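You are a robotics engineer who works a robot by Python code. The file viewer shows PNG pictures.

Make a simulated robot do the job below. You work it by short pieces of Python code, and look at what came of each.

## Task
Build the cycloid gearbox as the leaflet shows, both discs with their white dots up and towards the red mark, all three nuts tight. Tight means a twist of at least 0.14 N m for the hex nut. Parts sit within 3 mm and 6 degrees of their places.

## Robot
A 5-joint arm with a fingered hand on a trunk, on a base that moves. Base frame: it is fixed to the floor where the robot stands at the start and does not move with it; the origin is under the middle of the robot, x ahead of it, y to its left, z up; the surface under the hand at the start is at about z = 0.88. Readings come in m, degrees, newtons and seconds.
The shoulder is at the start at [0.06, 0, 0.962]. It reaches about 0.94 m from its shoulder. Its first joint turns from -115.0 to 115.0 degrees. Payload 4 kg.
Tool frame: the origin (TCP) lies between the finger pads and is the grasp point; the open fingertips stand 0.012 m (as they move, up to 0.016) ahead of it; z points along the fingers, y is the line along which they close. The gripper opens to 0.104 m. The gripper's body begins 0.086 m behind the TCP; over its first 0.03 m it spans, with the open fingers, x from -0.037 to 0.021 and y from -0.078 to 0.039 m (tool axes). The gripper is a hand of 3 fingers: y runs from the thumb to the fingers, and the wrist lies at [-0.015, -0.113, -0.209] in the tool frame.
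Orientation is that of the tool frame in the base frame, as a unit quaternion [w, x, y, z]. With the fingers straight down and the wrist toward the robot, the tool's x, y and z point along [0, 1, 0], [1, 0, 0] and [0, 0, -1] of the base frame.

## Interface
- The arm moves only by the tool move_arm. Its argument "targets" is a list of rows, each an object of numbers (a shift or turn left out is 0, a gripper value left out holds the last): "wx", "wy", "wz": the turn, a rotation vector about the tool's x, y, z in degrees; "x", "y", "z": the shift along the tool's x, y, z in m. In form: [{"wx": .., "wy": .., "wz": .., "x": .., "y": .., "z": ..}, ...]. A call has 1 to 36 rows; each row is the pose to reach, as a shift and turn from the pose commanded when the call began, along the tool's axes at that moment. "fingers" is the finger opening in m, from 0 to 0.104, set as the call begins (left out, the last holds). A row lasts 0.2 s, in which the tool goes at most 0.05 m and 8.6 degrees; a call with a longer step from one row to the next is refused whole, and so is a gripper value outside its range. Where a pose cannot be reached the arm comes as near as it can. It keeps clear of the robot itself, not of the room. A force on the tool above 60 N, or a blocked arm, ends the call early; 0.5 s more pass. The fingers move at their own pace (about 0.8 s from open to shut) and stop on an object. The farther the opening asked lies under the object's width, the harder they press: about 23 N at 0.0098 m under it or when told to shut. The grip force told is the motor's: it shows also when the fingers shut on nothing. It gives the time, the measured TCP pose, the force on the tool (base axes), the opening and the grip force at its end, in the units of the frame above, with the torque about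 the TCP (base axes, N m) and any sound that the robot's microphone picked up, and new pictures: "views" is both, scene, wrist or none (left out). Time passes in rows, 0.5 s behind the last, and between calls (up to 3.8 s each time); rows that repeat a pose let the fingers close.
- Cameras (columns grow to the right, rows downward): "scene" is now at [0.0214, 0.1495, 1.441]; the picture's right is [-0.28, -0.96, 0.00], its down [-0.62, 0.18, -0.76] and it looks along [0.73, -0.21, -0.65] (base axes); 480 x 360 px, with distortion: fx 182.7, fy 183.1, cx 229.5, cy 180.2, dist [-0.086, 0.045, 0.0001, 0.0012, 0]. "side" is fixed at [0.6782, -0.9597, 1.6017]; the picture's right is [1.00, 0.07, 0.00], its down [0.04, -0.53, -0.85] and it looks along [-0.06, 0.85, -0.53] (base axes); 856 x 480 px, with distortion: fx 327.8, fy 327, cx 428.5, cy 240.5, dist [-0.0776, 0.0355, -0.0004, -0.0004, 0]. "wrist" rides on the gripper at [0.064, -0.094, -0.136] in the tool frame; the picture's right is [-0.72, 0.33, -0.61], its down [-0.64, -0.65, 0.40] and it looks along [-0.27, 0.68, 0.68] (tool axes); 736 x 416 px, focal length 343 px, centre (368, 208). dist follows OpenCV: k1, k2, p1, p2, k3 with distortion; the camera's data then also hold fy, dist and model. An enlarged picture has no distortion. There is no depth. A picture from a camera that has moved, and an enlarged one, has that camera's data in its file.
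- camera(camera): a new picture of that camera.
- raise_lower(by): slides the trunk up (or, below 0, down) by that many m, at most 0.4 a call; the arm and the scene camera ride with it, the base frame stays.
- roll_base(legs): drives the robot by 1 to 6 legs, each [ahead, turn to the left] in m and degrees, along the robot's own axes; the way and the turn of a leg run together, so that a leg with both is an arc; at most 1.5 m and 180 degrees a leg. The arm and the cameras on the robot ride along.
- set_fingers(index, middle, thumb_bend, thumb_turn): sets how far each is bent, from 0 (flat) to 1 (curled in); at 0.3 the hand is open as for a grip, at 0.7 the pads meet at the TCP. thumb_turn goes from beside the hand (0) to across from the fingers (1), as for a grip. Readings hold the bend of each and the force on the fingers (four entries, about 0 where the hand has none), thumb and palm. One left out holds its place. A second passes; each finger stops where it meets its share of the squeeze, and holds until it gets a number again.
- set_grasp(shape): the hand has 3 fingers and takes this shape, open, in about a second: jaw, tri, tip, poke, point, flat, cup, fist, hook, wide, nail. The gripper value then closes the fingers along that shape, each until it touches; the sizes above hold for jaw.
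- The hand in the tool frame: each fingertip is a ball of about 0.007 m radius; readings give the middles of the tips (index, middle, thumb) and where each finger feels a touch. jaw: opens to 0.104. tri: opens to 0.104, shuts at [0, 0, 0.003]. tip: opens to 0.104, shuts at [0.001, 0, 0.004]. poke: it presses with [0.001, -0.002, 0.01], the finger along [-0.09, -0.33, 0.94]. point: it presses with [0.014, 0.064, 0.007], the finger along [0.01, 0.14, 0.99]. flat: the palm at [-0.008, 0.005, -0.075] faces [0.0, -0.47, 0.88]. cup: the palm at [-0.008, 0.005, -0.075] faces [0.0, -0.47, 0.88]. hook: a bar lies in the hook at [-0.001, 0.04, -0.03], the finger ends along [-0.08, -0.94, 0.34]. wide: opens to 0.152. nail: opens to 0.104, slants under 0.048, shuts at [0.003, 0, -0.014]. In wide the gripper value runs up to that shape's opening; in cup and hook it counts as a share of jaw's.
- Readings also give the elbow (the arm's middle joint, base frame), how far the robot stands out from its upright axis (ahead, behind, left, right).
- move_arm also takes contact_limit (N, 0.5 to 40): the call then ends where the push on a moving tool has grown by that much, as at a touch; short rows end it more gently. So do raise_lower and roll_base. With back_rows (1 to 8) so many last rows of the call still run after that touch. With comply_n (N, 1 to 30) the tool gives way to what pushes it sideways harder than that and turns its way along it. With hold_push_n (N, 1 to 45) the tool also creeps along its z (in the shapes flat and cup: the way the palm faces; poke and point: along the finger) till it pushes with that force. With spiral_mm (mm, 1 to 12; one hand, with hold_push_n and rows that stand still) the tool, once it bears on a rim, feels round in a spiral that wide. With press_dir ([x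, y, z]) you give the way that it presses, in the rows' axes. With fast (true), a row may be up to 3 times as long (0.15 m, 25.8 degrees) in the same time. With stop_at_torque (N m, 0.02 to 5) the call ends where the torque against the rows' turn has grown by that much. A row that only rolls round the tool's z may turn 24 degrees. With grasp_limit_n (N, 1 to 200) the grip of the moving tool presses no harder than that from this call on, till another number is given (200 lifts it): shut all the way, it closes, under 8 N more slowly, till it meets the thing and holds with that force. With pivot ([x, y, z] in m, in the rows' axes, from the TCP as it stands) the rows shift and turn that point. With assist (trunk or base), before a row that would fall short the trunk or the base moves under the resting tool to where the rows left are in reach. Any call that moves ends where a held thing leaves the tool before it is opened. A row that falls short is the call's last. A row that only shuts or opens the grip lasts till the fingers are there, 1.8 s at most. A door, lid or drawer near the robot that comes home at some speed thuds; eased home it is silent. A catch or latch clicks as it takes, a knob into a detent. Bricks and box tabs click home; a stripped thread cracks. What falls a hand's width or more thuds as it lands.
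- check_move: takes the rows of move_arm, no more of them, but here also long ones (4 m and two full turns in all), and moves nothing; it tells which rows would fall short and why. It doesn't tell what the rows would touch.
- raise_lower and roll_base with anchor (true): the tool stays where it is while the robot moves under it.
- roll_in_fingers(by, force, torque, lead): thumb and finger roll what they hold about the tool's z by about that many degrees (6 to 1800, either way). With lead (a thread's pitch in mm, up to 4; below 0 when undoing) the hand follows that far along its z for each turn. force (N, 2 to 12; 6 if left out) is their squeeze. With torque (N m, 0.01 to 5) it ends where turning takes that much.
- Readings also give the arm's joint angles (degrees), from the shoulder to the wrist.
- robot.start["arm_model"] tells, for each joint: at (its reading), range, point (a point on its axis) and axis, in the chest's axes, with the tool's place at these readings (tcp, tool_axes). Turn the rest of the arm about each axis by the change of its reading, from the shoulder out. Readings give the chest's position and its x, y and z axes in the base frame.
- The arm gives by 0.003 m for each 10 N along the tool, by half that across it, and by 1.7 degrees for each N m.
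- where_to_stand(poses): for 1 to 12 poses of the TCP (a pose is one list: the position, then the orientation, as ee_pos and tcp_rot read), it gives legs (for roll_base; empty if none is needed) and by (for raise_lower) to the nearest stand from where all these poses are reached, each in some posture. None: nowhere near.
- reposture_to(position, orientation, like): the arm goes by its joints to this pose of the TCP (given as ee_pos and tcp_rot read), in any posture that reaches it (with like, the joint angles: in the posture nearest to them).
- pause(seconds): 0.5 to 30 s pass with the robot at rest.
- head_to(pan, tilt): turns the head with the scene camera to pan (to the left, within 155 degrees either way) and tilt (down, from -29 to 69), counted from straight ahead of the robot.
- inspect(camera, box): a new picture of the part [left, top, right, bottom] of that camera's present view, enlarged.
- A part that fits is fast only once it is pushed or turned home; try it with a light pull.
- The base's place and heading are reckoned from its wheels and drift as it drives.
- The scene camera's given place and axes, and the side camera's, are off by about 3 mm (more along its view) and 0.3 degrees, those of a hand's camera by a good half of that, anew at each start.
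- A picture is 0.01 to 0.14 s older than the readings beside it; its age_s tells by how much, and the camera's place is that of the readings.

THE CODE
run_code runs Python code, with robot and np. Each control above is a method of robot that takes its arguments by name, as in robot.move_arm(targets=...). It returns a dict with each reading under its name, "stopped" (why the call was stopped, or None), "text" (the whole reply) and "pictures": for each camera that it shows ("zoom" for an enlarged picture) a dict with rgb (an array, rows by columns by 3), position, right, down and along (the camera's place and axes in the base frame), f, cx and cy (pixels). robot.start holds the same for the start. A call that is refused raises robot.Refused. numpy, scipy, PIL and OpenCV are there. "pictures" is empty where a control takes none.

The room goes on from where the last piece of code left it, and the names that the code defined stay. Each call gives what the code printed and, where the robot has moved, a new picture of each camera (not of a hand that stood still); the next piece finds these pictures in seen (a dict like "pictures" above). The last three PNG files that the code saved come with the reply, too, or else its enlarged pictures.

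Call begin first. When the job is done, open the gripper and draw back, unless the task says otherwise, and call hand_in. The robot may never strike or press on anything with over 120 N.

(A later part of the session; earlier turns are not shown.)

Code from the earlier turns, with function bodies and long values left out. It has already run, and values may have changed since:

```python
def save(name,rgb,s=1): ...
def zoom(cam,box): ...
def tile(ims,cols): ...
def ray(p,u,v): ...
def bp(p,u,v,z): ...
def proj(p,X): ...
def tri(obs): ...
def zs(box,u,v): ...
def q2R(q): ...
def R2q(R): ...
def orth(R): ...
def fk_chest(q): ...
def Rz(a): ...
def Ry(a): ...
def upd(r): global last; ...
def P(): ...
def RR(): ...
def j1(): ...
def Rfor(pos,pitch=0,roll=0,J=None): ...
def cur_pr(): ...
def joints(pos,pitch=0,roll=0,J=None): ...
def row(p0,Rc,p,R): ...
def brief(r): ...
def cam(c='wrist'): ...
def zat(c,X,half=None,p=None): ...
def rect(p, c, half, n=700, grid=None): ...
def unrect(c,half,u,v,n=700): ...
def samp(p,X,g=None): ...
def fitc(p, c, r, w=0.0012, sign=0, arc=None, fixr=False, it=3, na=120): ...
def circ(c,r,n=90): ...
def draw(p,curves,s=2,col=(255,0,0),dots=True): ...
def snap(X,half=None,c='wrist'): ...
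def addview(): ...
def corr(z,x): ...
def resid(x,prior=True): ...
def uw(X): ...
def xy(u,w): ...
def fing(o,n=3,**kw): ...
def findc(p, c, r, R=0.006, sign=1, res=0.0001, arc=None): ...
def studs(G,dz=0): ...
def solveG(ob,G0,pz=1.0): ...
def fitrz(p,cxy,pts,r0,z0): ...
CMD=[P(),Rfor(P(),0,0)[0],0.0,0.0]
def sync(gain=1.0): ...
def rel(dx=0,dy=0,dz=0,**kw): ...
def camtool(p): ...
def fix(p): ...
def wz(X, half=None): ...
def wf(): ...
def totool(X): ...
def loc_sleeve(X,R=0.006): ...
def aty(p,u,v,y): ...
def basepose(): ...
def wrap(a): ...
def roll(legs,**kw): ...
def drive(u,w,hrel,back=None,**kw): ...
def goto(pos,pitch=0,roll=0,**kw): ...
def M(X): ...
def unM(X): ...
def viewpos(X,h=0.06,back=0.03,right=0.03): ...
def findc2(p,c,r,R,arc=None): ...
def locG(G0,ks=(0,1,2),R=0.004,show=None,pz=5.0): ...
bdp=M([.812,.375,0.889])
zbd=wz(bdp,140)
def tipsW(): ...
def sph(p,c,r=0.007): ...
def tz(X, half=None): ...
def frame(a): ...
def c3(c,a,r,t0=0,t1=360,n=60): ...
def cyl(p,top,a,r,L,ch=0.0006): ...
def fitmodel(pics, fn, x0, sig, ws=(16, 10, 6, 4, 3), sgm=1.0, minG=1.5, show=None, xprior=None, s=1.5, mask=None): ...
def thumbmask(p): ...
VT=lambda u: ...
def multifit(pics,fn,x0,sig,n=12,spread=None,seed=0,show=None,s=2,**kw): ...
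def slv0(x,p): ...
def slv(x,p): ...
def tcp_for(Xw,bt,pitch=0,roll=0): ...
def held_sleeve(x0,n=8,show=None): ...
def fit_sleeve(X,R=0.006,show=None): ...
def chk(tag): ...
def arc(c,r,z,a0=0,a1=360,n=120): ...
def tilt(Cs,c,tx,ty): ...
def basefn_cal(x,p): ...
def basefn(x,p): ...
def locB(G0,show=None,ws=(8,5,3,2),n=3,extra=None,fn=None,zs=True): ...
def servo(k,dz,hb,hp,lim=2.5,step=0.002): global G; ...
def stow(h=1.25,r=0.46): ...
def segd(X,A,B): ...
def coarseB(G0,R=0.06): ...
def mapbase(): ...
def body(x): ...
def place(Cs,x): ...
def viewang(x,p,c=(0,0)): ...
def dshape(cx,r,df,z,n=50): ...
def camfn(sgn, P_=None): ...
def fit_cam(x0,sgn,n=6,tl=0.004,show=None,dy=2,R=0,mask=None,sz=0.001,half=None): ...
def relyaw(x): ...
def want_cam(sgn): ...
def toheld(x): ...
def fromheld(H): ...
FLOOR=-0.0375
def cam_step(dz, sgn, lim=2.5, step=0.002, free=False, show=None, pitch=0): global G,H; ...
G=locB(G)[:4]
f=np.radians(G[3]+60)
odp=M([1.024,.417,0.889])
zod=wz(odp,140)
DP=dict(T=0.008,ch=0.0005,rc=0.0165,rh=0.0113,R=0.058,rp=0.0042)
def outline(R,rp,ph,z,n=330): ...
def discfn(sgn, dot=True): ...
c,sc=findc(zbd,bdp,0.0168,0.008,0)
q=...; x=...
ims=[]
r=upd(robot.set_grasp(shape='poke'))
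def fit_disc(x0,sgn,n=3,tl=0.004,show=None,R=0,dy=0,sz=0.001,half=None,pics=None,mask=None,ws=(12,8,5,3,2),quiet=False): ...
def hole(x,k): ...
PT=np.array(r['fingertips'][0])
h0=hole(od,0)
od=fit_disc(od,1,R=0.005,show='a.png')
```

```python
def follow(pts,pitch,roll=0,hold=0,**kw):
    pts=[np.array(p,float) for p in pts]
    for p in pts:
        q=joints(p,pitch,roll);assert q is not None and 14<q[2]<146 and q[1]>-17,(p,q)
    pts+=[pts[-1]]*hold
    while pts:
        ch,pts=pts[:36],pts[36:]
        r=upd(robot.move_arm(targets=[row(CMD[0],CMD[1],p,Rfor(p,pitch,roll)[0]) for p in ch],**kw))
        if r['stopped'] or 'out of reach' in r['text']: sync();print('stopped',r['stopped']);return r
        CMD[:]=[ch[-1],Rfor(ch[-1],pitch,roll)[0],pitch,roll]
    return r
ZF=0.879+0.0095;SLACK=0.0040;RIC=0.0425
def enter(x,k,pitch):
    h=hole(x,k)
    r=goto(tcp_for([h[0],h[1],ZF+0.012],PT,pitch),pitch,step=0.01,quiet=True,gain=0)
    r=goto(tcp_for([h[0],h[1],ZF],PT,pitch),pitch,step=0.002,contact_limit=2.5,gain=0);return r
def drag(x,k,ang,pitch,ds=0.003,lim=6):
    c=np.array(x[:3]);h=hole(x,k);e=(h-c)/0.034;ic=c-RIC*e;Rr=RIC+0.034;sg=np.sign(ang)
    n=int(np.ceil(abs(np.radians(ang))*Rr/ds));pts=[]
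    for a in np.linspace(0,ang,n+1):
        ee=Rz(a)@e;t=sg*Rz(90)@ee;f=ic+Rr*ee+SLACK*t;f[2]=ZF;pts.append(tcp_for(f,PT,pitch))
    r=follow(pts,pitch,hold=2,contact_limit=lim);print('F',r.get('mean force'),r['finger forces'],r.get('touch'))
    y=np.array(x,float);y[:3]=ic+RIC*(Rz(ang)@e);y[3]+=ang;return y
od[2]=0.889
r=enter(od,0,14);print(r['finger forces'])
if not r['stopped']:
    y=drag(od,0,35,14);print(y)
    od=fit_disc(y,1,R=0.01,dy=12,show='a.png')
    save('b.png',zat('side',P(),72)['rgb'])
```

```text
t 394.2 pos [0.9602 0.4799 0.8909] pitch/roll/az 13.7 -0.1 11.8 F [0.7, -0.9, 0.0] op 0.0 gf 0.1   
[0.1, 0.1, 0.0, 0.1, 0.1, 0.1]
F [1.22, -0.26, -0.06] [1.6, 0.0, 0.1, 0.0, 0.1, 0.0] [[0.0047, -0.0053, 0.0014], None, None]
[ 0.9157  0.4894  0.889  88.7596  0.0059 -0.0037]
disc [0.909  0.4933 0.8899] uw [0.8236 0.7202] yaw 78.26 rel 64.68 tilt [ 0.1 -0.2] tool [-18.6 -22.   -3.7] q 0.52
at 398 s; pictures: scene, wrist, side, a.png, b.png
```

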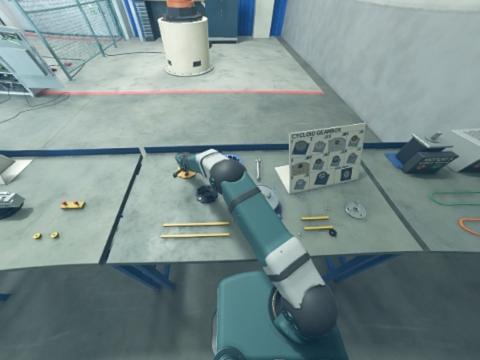

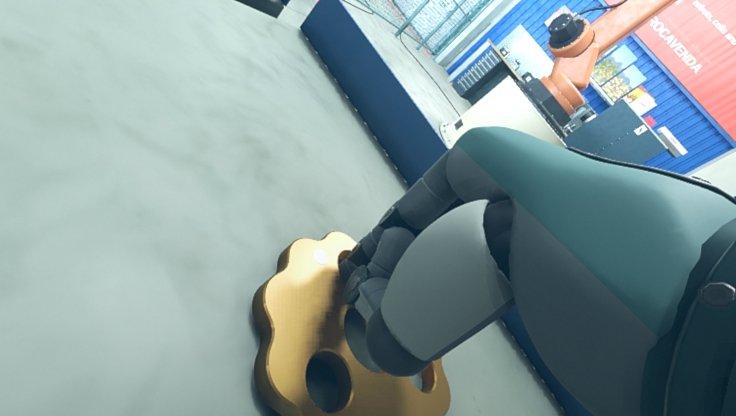

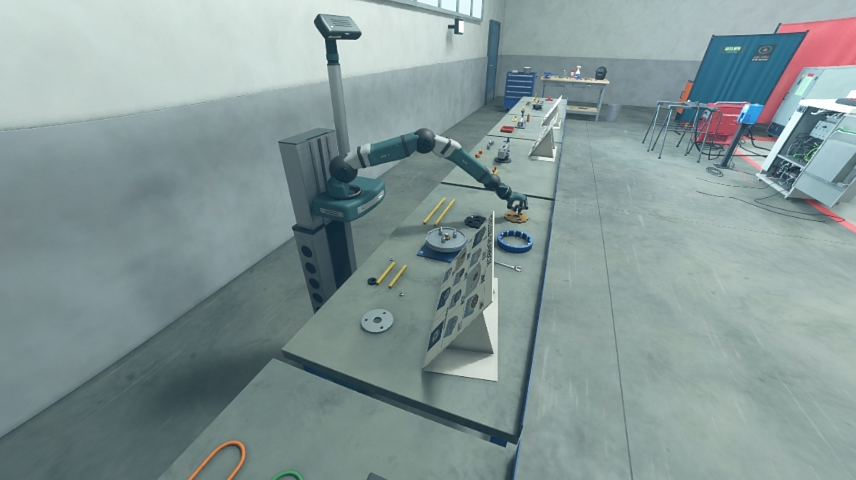

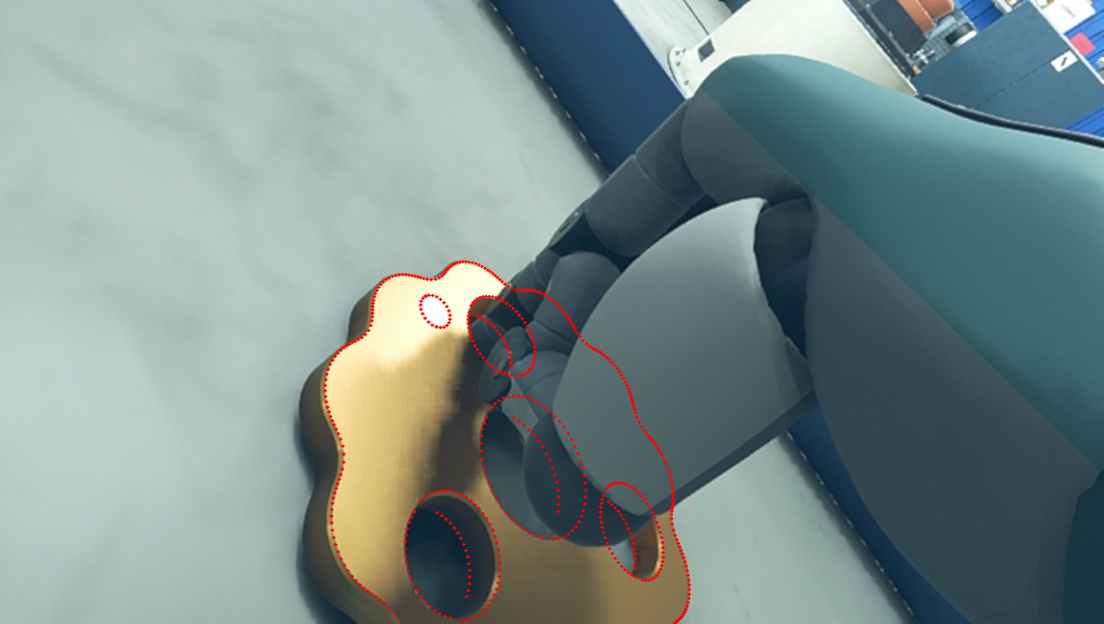

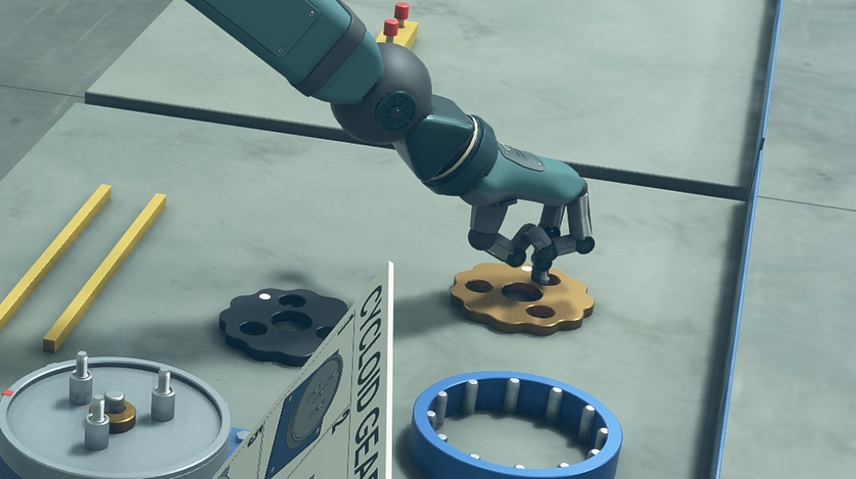

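```python
RIC=0.072
def want_disc(sgn,lat=0.0):
    f=np.radians(G[3]+60);c=np.array([G[0]-sgn*0.0025*np.cos(f),G[1]-sgn*0.0025*np.sin(f),G[2]]);return (G[3]+150-Rfor(c)[1])%360
def leave(x,k,pitch,h=0.02):
    hh=hole(x,k);goto(tcp_for([hh[0],hh[1],ZF],PT,pitch),pitch,step=0.002,quiet=True,gain=0)
    goto(tcp_for([hh[0],hh[1],ZF+h],PT,pitch),pitch,step=0.006,quiet=True,gain=0)
def predict(x,k,ang):
    c=np.array(x[:3]);e=(hole(x,k)-c)/0.034;y=np.array(x,float);y[:3]=c-RIC*e+RIC*(Rz(ang)@e);y[3]+=ang;return y
def view_disc(x,sgn,**kw):
    goto(viewpos(x[:3],0.075,0.045,0.04),0,quiet=True,hold=1,gain=0);y=np.array(x,float);y[4:]=0;y[2]=0.889;return fit_disc(y,sgn,**kw)
def turn_step(x,sgn,want,home,maxa=30,pitch=14,show=None):
    need=wrap(want-relyaw(x));best=None
    for k in range(3):
        a=float(np.clip(need,-maxa,maxa))
        if abs(need)<maxa:
            for it in range(6): a+=0.8*wrap(want-relyaw(predict(x,k,a)))
        y=predict(x,k,a);d=np.linalg.norm(uw(unM(y[:3]))-home)
        if best is None or d<best[0]: best=(d,k,a,y)
    d,k,a,y=best;print('need %.1f hole %d ang %.1f ->'%(need,k,a),uw(unM(y[:3])))
    h=hole(x,k);goto(tcp_for([h[0],h[1],ZF+0.03],PT,pitch),pitch,quiet=True,hold=1,gain=0)
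    x=fit_disc(x,sgn,R=0.004,quiet=True);x[4:]=0
    r=enter(x,k,pitch);assert not r['stopped']
    y=drag(x,k,a,pitch);y=fit_disc(y,sgn,R=0.008,dy=8,quiet=True)
    leave(y,k,pitch);return view_disc(y,sgn,R=0.005,dy=4,show=show)
leave(od,0,14);od=view_disc(od,1,R=0.004);print(want_disc(1))
for i in range(2): od=turn_step(od,1,want_disc(1),np.array([0.81,0.75]),show='a.png')
```

```text
disc [0.9095 0.4905 0.8899] uw [0.8249 0.7175] yaw 78.05 rel 64.69 tilt [ 0.1 -0.1] tool [39.5 42.7 75. ] q 0.89
181.6382495163191
need 116.9 hole 0 ang 30.0 -> [0.7884 0.7252]
t 405.6 pos [0.9299 0.5131 0.8926] pitch/roll/az 13.9 -0.0 14.5 F [-0.1, -0.9, -0.1] op 0.0 gf 0.0   
F [1.96, -0.02, 0.35] [1.8, 0.0, 0.0, 0.0, 0.0, 0.1] [[0.0039, -0.0069, 0.0008], None, None]
disc [0.8741 0.5118 0.8882] uw [0.7851 0.729 ] yaw 110.92 rel 95.30 tilt [ 0.1 -0.2] tool [36.8 35.4 76.6] q 0.80
need 86.3 hole 2 ang 30.0 -> [0.791  0.7658]
t 417.5 pos [0.899  0.4866 0.8922] pitch/roll/az 13.8 -0.3 13.3 F [1.2, 0.2, -0.3] op 0.0 gf 0.1   
F [-0.31, -1.66, 0.33] [1.7, 0.0, 0.0, 0.1, 0.0, 0.0] [[0.0075, 0.003, 0.0041], None, None]
disc [0.8911 0.5443 0.8912] uw [0.7931 0.7647] yaw 140.67 rel 123.06 tilt [ 0.1 -0.3] tool [42.  42.1 72.9] q 0.86
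at 425 s; pictures: scene, wrist, side, a.png
```

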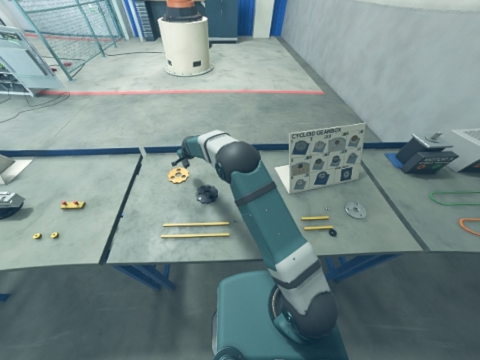

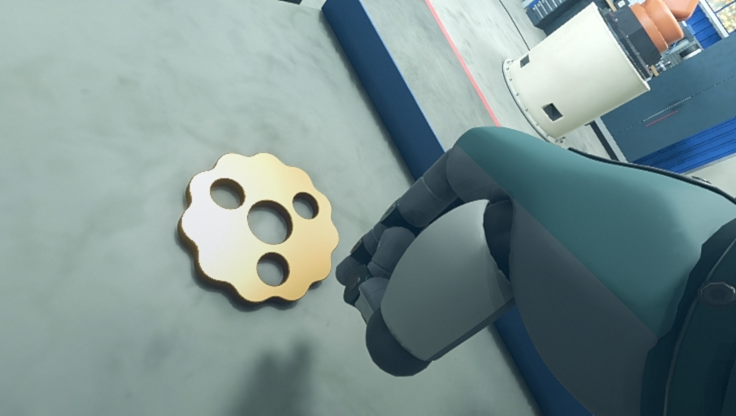

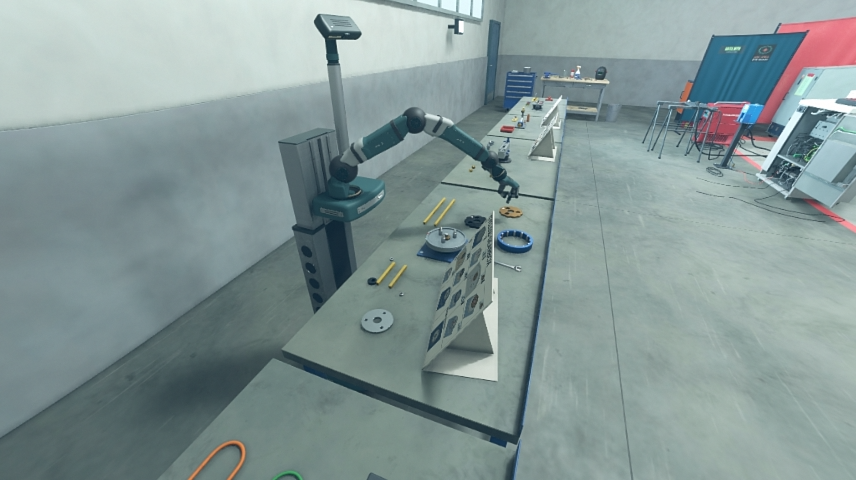

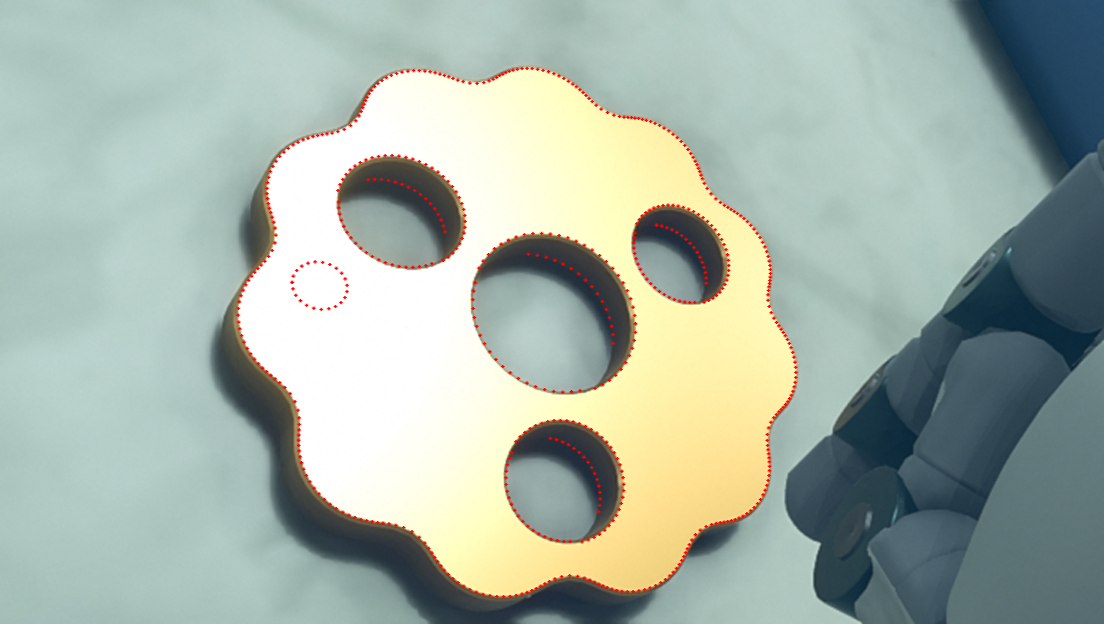

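```python
for i in range(4):
    if abs(wrap(want_disc(1)-relyaw(od)))<0.8: break
    od=turn_step(od,1,want_disc(1),np.array([0.79,0.76]),maxa=32,show='a.png')
print(joints(od[:3]))
```

```text
need 58.6 hole 0 ang 32.0 -> [0.7685 0.7336]
t 429.1 pos [0.8742 0.5743 0.8931] pitch/roll/az 14.2 0.1 20.2 F [0.2, -1.0, 0.0] op 0.0 gf 0.2   
F [0.78, 1.16, -0.03] [0.6, 0.0, 0.0, 0.1, 0.0, 0.1] [[-0.002, -0.0051, 0.0018], None, None]
disc [0.8556 0.5281 0.8911] uw [0.763  0.7399] yaw 172.66 rel 155.42 tilt [ 0.2 -0.2] tool [41.5 40.9 75.3] q 0.88
need 26.3 hole 1 ang 25.8 -> [0.7931 0.7512]
t 442.6 pos [0.8478 0.4902 0.8902] pitch/roll/az 14.1 -0.1 14.5 F [0.6, -0.6, 0.6] op 0.0 gf 0.0   
F [-1.9, -0.59, 1.04] [2.1, 0.0, 0.0, 0.1, 0.1, 0.0] [[0.0051, 0.0081, 0.0041], None, None]
disc [0.8857 0.5317 0.8902] uw [0.7912 0.7512] yaw 199.23 rel 182.36 tilt [ 0.2 -0.3] tool [41.9 42.7 75. ] q 0.87
[16.8675 65.6042 58.1175 19.2783  0.    ]
at 450 s; pictures: scene, wrist, side, a.png
```

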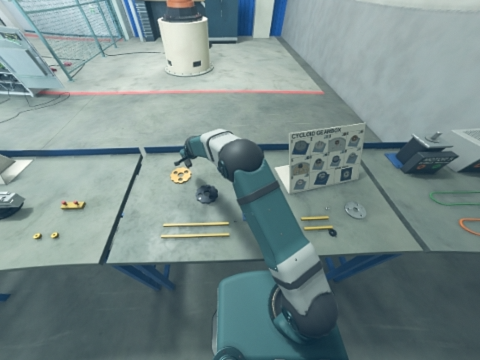

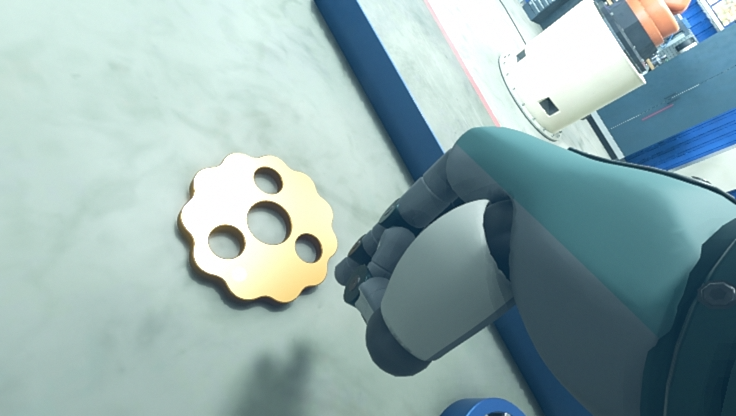

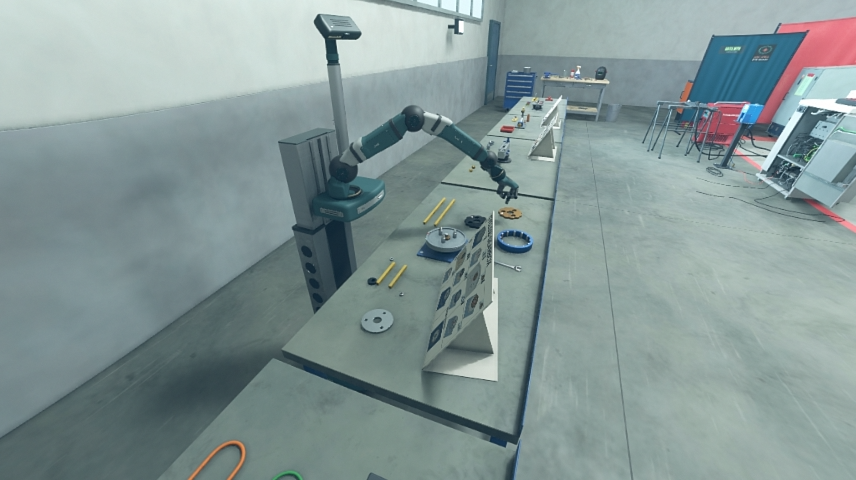

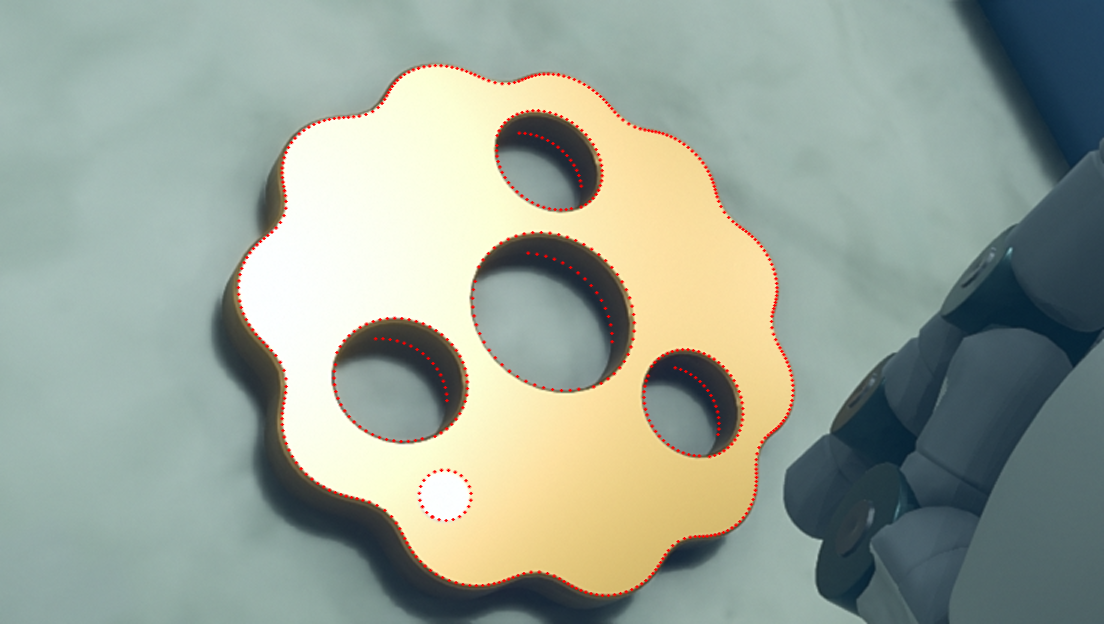

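```python
upd(robot.set_grasp(shape='wide'));r=fing(0.119,4);print(r['fingertips'])
def grip_pt(x,lat,fw=0.0):
    R_=Rfor(x[:3])[0];return np.array(x[:3])+lat*R_[:,0]+fw*R_[:,1]
gp=grip_pt(od,0.004,0.001)
goto([gp[0],gp[1],0.915],0,hold=2,gain=0)
od=fit_disc(od,1,R=0.004);gp=grip_pt(od,0.004,0.001)
goto([gp[0],gp[1],0.900],0,hold=1,gain=0,step=0.003,contact_limit=2.5)
od=fit_disc(od,1,R=0.003);gp=grip_pt(od,0.004,0.001)
r=goto([gp[0],gp[1],0.882],0,gain=0,step=0.0015,contact_limit=2.5);print(r['finger forces'],r.get('touch'),r['fingertips'])
od=fit_disc(od,1,R=0.003)
z=wf();save('a.png',draw(z,discfn(1)(od,z)+[sph(z,t) for t in tipsW()]))
save('b.png',zat('side',P(),72)['rgb'])
```

```text
[[0.0057, 0.0662, -0.0016], [-0.0105, 0.0662, 0.0002], [0.0002, -0.0676, -0.0019]]
t 455.1 pos [0.886  0.5326 0.9151] pitch/roll/az 0.3 0.1 16.9 F [0.08, 0.33, -0.25] op 0.1178 gf 0.1   
disc [0.8859 0.5336 0.8902] uw [0.7909 0.7531] yaw 199.37 rel 182.36 tilt [ 0.2 -0.2] tool [-2.2 -0.3 24.8] q 0.66
t 456.8 pos [0.8865 0.5362 0.8996] pitch/roll/az 0.3 0.2 17.2 F [-0.2, -0.2, 0.6] op 0.1178 gf 0.0   
disc [0.8849 0.5312 0.8904] uw [0.7905 0.7505] yaw 199.23 rel 182.39 tilt [ 0.1 -0.1] tool [-6.  -2.8  9.6] q 0.60
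t 459.8 pos [0.8864 0.5344 0.8865] pitch/roll/az 0.3 0.2 17.0 F [-0.3, -0.4, 1.0] op 0.1177 gf 0.0 STOP: stopped in row 12: the force on the tool changed by as much as was asked; the commanded pose now lies on the row's line, as far along as the tool got 
[0.1, 1.4, 0.0, 0.1, 0.0, 0.0] [None, [-0.0103, 0.0698, 0.0073], None] [[0.0057, 0.0662, -0.0016], [-0.011, 0.067, -0.0004], [0.0002, -0.0676, -0.0019]]
disc [0.8849 0.532  0.8898] uw [0.7903 0.7512] yaw 198.98 rel 182.08 tilt [0.2 0.1] tool [-3.7 -1.2 -3.4] q 0.59
at 460 s; pictures: scene, wrist, side, a.png, b.png
```

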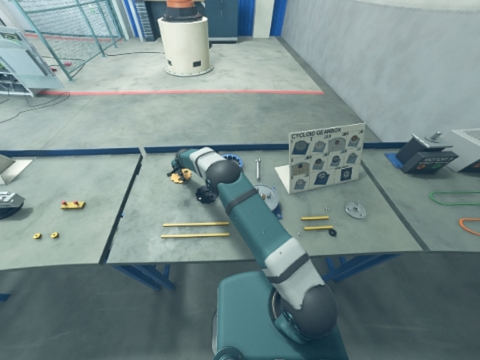

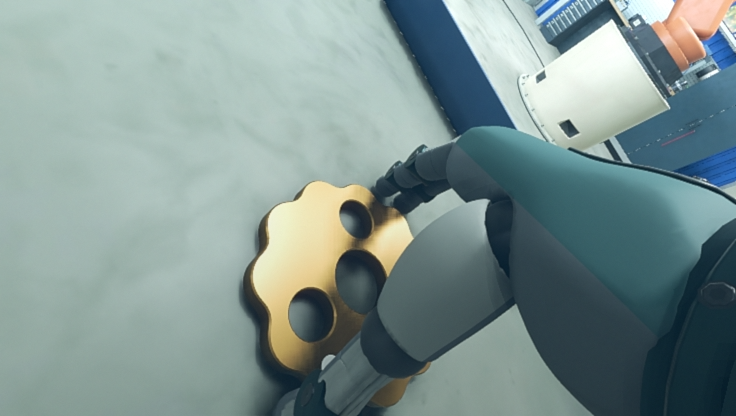

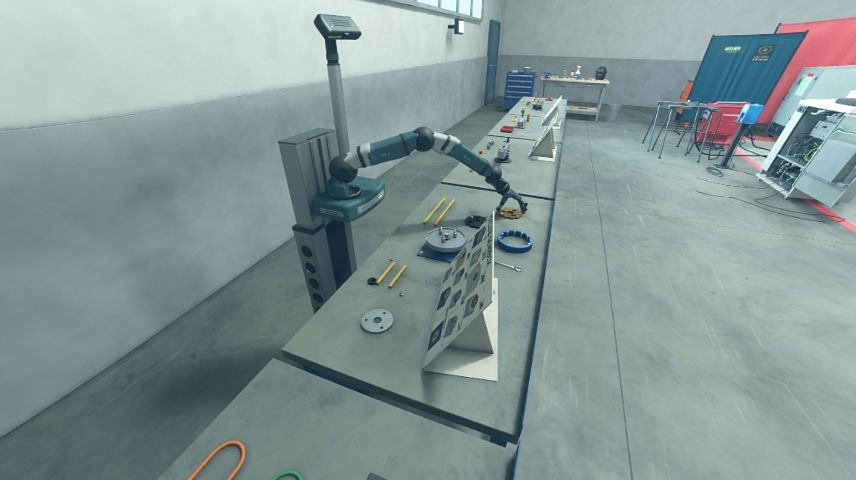

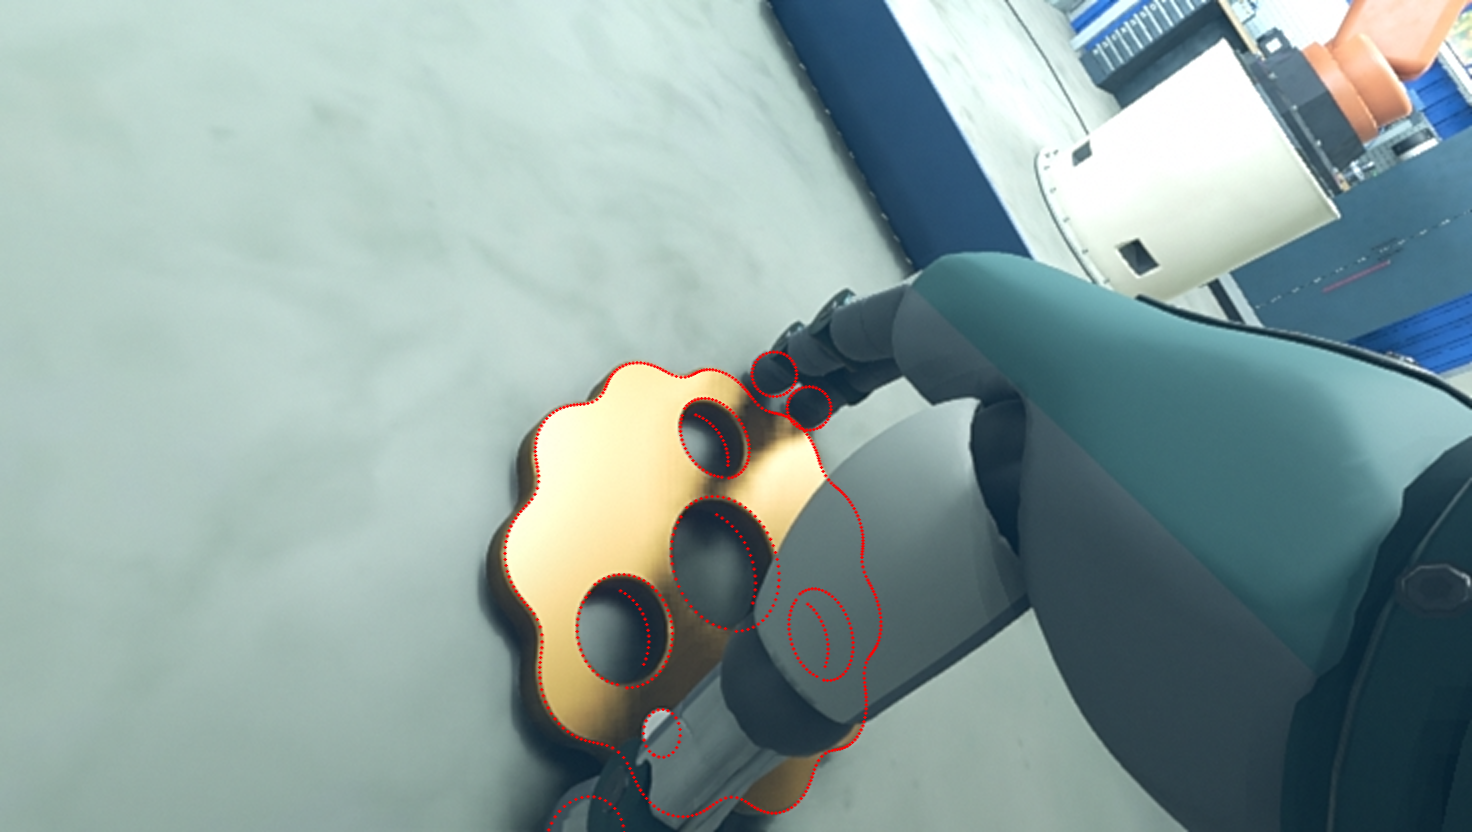

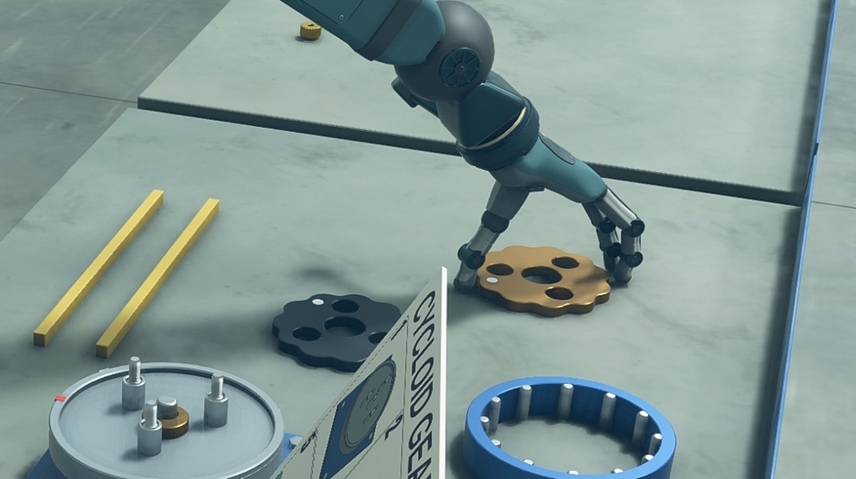

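```python
rel(0,0,0.001,hold=1)
r=fing(0.112,3,grasp_limit_n=14);brief(r);print(r['finger forces'],r.get('touch'),r['fingertips'])
r=fing(0.0,6,grasp_limit_n=14);brief(r);print(r['finger forces'],r.get('touch'),r['fingertips'])
od=fit_disc(od,1,tl=0.02)
r=rel(0,0,0.008,step=0.002,hold=3);print(r['finger forces'],r.get('touch'),r['fingertips'])
xi=od.copy();xi[2]+=0.007;od=fit_disc(xi,1,tl=0.05,sz=0.003,n=5,show='a.png',ws=(16,12,8,5,3,2))
save('b.png',zat('side',P(),72)['rgb'])
```

```text
t 460.4 pos [0.8857 0.5329 0.887 ] pitch/roll/az 0.2 0.2 16.9 F [0.5, 0.5, 0.6] op 0.1179 gf 0.0   
t 461.9 pos [0.8854 0.5346 0.8891] pitch/roll/az 0.3 0.2 17.1 F [-0.84, -0.22, 0.96] op 0.1104 gf 1.4   
[0.0, 3.0, 0.0, 0.0, 1.4, 0.0] [None, [-0.0105, 0.0635, 0.0077], [-0.0017, -0.0542, 0.0013]] [[0.0056, 0.0581, 0.0015], [-0.0115, 0.0631, 0.002], [0.0, -0.0596, 0.0016]]
t 463.5 pos [0.8859 0.5347 0.891 ] pitch/roll/az 0.2 0.3 17.1 F [0.64, 1.13, 4.47] op 0.1007 gf 14.1   
[9.8, 8.1, 0.1, 0.0, 15.9, 0.0] [[0.0068, 0.0512, 0.0016], [-0.01, 0.0556, 0.0049], [-0.0002, -0.0535, 0.0012]] [[0.0062, 0.0564, 0.0045], [-0.0102, 0.0612, 0.0037], [-0.0003, -0.0587, 0.0017]]
disc [0.8856 0.5316 0.8871] uw [0.7911 0.751 ] yaw 199.38 rel 182.53 tilt [0.3 0.6] tool [-4.4 -0.6  0.3] q 0.52
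t 465.4 pos [0.8863 0.5346 0.8999] pitch/roll/az -0.2 0.2 17.1 F [0.44, 0.66, -1.0] op 0.0951 gf 13.3   
[3.4, 0.4, 0.0, 0.0, 9.5, 0.1] [[0.0064, 0.0448, 0.0091], [-0.0109, 0.0496, 0.0084], [-0.0011, -0.0507, 0.0102]] [[0.006, 0.0494, 0.0052], [-0.0105, 0.0534, 0.0042], [-0.0012, -0.0508, 0.0039]]
disc [0.8844 0.5304 0.8949] uw [0.7902 0.7496] yaw 196.37 rel 179.58 tilt [5.4 4.8] tool [-5.1 -2.1  0.5] q 0.23
at 465 s; pictures: scene, wrist, side, a.png, b.png
```

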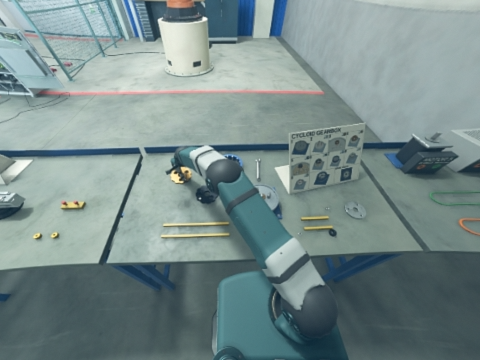

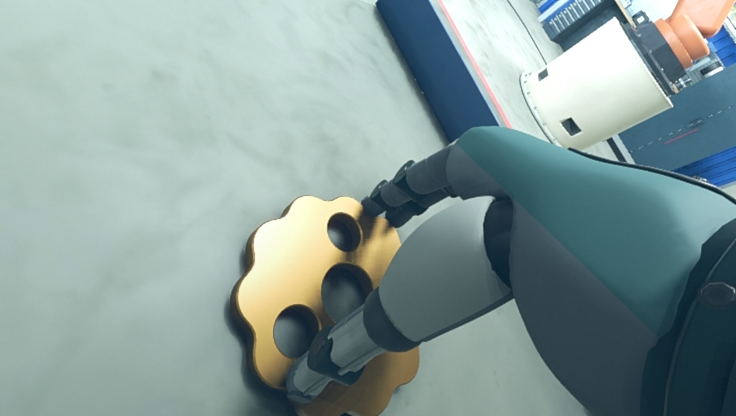

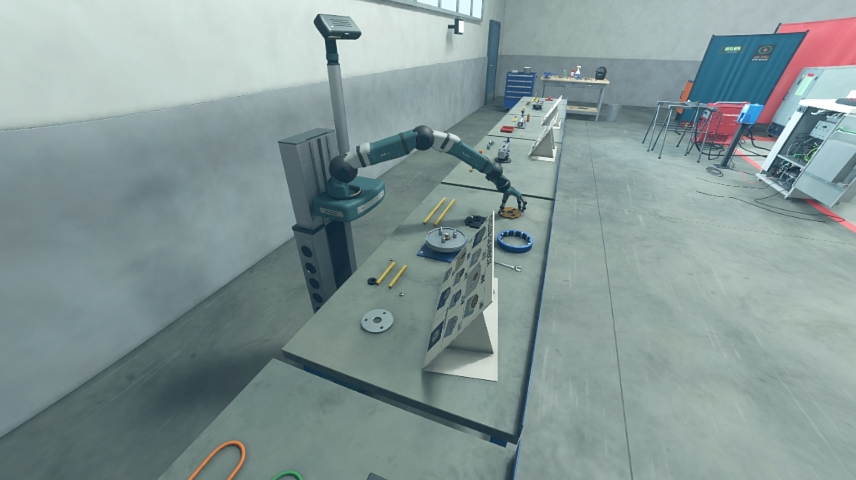

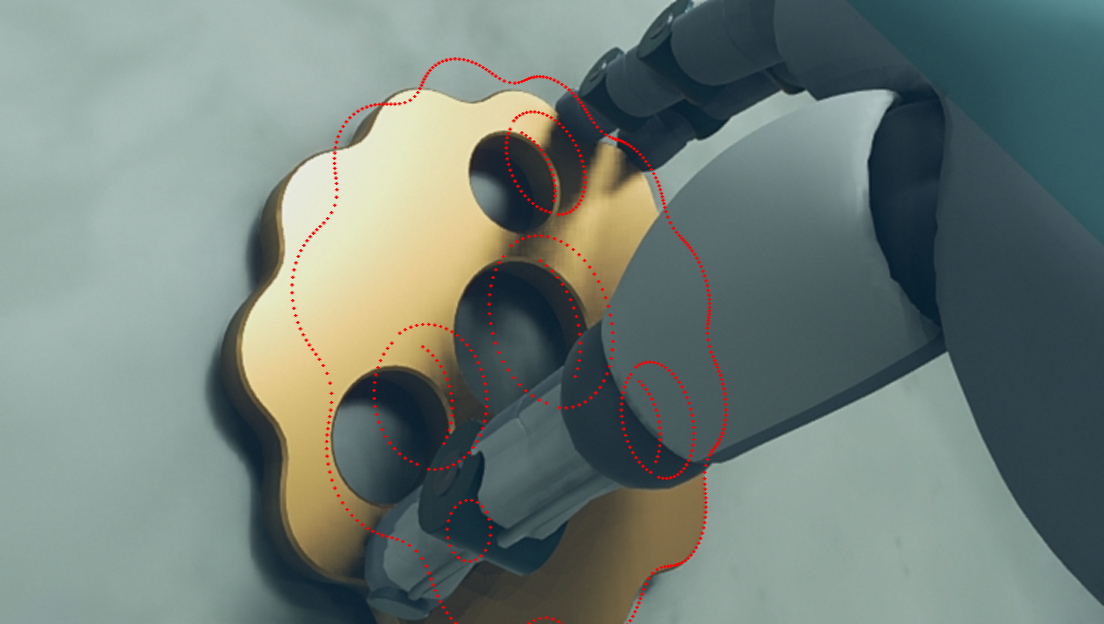

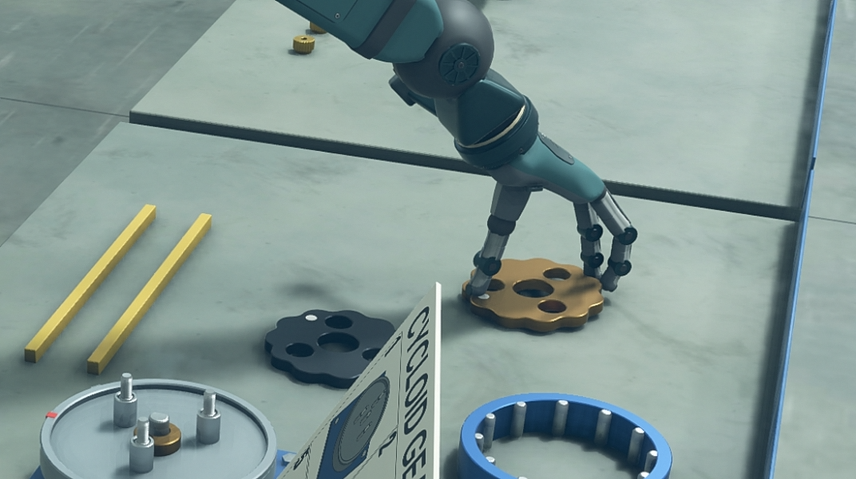

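```python
r=fing(0.119,5);brief(r);print(r['finger forces'],r['fingertips'],CMD[0])
sync();rel(0,0,0.015,hold=2)
xi=np.array([0.885,0.532,0.8898,199,0,0]);od=fit_disc(xi,1,R=0.006,dy=4,show='a.png')
print(r['text'])
```

```text
t 468.1 pos [0.8878 0.5352 0.9016] pitch/roll/az -0.2 0.2 17.1 F [0.04, 0.05, 0.11] op 0.1193 gf 0.0   
[0.0, 0.0, 0.0, 0.0, 0.0, 0.0] [[0.0062, 0.0653, -0.0019], [-0.0116, 0.0658, 0.0004], [0.0002, -0.0674, -0.0027]] [0.8849 0.5359 0.8954]
t 468.8 pos [0.886  0.5341 0.9112] pitch/roll/az -0.1 0.4 17.1 F [-0.39, 0.21, -0.27] op 0.1193 gf 0.1   
disc [0.8855 0.5297 0.895 ] uw [0.7915 0.7492] yaw 200.20 rel 183.48 tilt [ 0.4 -0.6] tool [-4.6 -3.7 21.6] q 0.62
clock: 468.1
ee_pos: [0.8878, 0.5352, 0.9016]
tcp_rot: [-0.001, 0.596, 0.803, -0.001]
wrist_force: [0.7, 0.4, 0.0]
mean force: [0.04, 0.05, 0.11]
torque: [-0.02, -0.03, 0.02]
opening: 0.1193
grasp_force: 0.0
shape: wide
bend: [0.27, 0.26, 0.03, 0.98]
finger forces: [0.0, 0.0, 0.0, 0.0, 0.0, 0.0]
fingertips: [[0.0062, 0.0653, -0.0019], [-0.0116, 0.0658, 0.0004], [0.0002, -0.0674, -0.0027]]
joint angles: [-34.2, 64.9, 0.0, 57.3, 0.0, 20.9, 0.2]
elbow: [0.4794, 0.394, 1.2692]
joints allow a turn about the tool's z of: [0.0, 0.0]
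trunk travel left (down, up): [-0.672, 0.318]
robot x, y, heading: [0.1113, 0.3191, -17.2]
stands out: [0.755, 0.286, 0.49, 0.326]
chest position: [0.1116, 0.3165, 1.159]
chest axes: [[0.9554, -0.2953, -0.0001], [0.2953, 0.9554, -0.0002], [0.0001, 0.0002, 1.0]]
head pan, tilt: [0.0, 49.9]
at 469 s; pictures: scene, wrist, side, a.png
```

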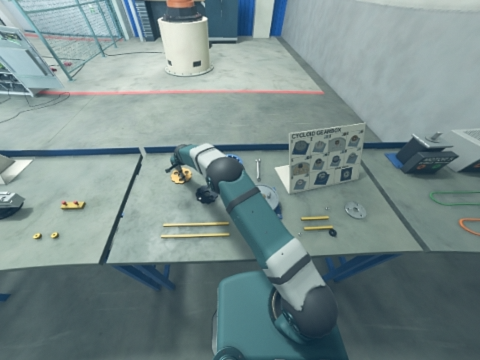

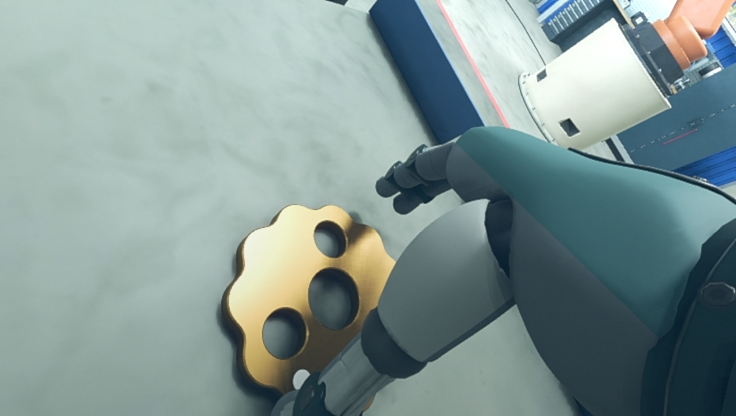

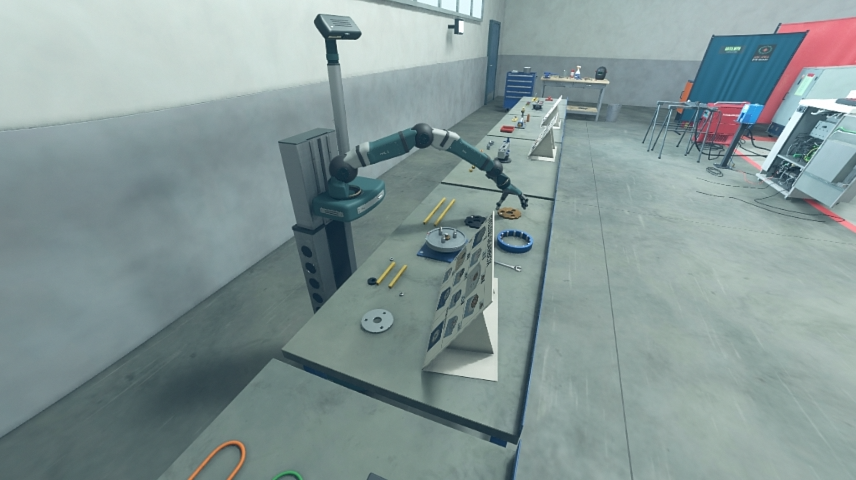

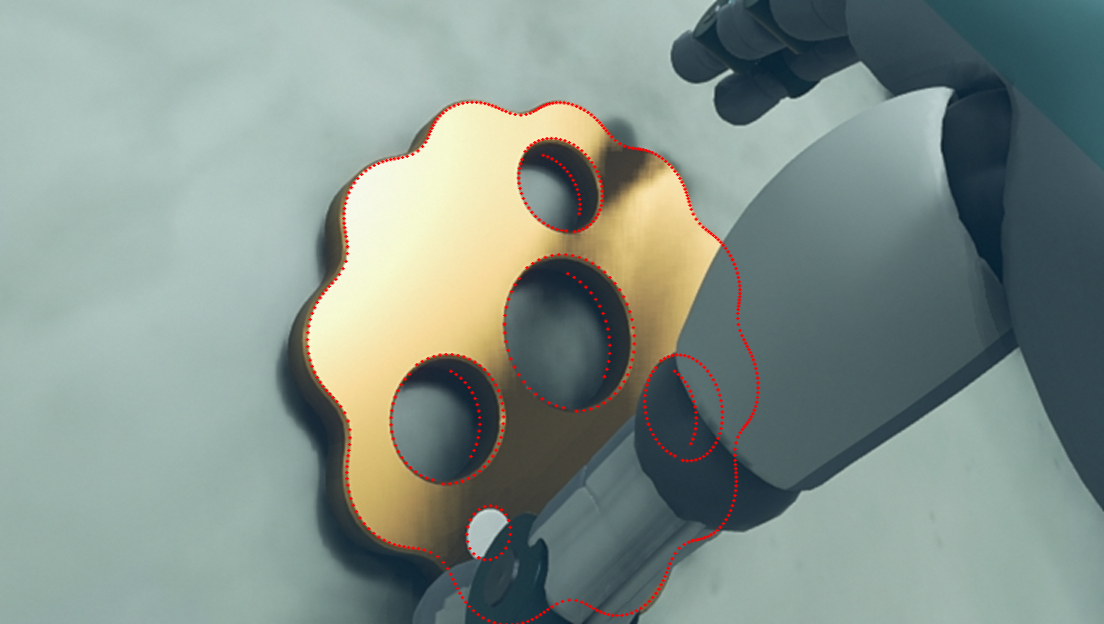

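```python
sync();od=fit_disc(np.r_[od[:2],0.8898,od[3],0,0],1,R=0.006)
def st(r): print('   F',r.get('mean force',r['wrist_force']),'T',r['torque'],'z',r['ee_pos'][2],'op',r['opening'],'gf',r['grasp_force'],'ff',r['finger forces'],'\n   tips',r['fingertips'],'\n   touch',r.get('touch'))
gp=grip_pt(od,0.004,0.001)
goto([gp[0],gp[1],0.898],1.5,hold=1,gain=0,step=0.003,contact_limit=2.5)
od=fit_disc(od,1,R=0.003);gp=grip_pt(od,0.004,0.001)
r=goto([gp[0],gp[1],0.882],1.5,gain=0,step=0.0015,contact_limit=2.5);st(r)
r=fing(0.0,8,grasp_limit_n=3);st(r);sync()
r=rel(0,0,-0.006,step=0.001,contact_limit=8,hold=0);r=upd(robot.pause(seconds=0.5));st(r)
od=fit_disc(od,1,R=0.004)
```

```text
disc [0.8832 0.5286 0.8907] uw [0.7896 0.7476] yaw 199.94 rel 183.24 tilt [ 0.1 -0.1] tool [-4.5 -4.2 20.5] q 0.60
t 470.2 pos [0.8831 0.5322 0.8964] pitch/roll/az 1.7 -0.2 17.0 F [0.4, -0.3, 0.2] op 0.1193 gf 0.0   
disc [0.8835 0.5284 0.8902] uw [0.79   0.7474] yaw 199.89 rel 183.23 tilt [ 0.1 -0. ] tool [-4.4 -1.   7.7] q 0.61
t 472.9 pos [0.8852 0.5332 0.8858] pitch/roll/az 1.4 -0.3 17.0 F [0.3, 0.0, 2.1] op 0.1174 gf 0.0 STOP: stopped in row 11: the force on the tool changed by as much as was asked; the commanded pose now lies on the row's line, as far along as the tool got 
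   F [0.3, 0.0, 2.1] T [-0.03, 0.14, 0.0] z 0.8858 op 0.1174 gf 0.0 ff [0.1, 0.1, 0.0, 0.0, 1.7, 0.0] 
   tips [[0.0062, 0.0653, -0.0019], [-0.0116, 0.0658, 0.0004], [0.0003, -0.0679, -0.0012]] 
   touch [None, None, [-0.0004, -0.0675, 0.0037]]
   F [0.62, 0.59, 5.06] T [0.03, -0.18, 0.01] z 0.8882 op 0.108 gf 3.0 ff [3.5, 4.4, 0.0, 0.1, 3.1, 0.0] 
   tips [[0.0056, 0.0537, 0.0041], [-0.011, 0.0584, 0.0028], [0.0015, -0.0641, -0.0011]] 
   touch [[0.0045, 0.0483, 0.0023], [-0.0086, 0.0581, 0.009], [-0.0006, -0.0591, 0.0004]]
t 476.6 pos [0.8847 0.5328 0.8885] pitch/roll/az 2.5 -0.4 17.0 F [0.0, -0.1, 3.6] op 0.1079 gf 2.9 STOP: stopped in row 6: the force on the tool changed by as much as was asked; the commanded pose now lies on the row's line, as far along as the tool got 
   F [-0.14, 0.0, 2.77] T [0.03, -0.06, 0.0] z 0.8886 op 0.1079 gf 3.3 ff [3.0, 2.3, 0.0, 0.0, 4.3, 0.1] 
   tips [[0.0056, 0.0537, 0.0041], [-0.0107, 0.0567, 0.0034], [0.0015, -0.0641, -0.0011]] 
   touch [[0.0047, 0.0479, 0.0022], [-0.0088, 0.0558, 0.0071], [-0.0001, -0.0593, -0.0011]]
disc [0.8817 0.5262 0.8896] uw [0.7887 0.7449] yaw 199.92 rel 183.37 tilt [0.1 0.1] tool [-3.7 -4.5 -1.6] q 0.59
at 477 s; pictures: scene, wrist, side, 822_zoom.png, 824_zoom.png, 829_zoom.png
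```

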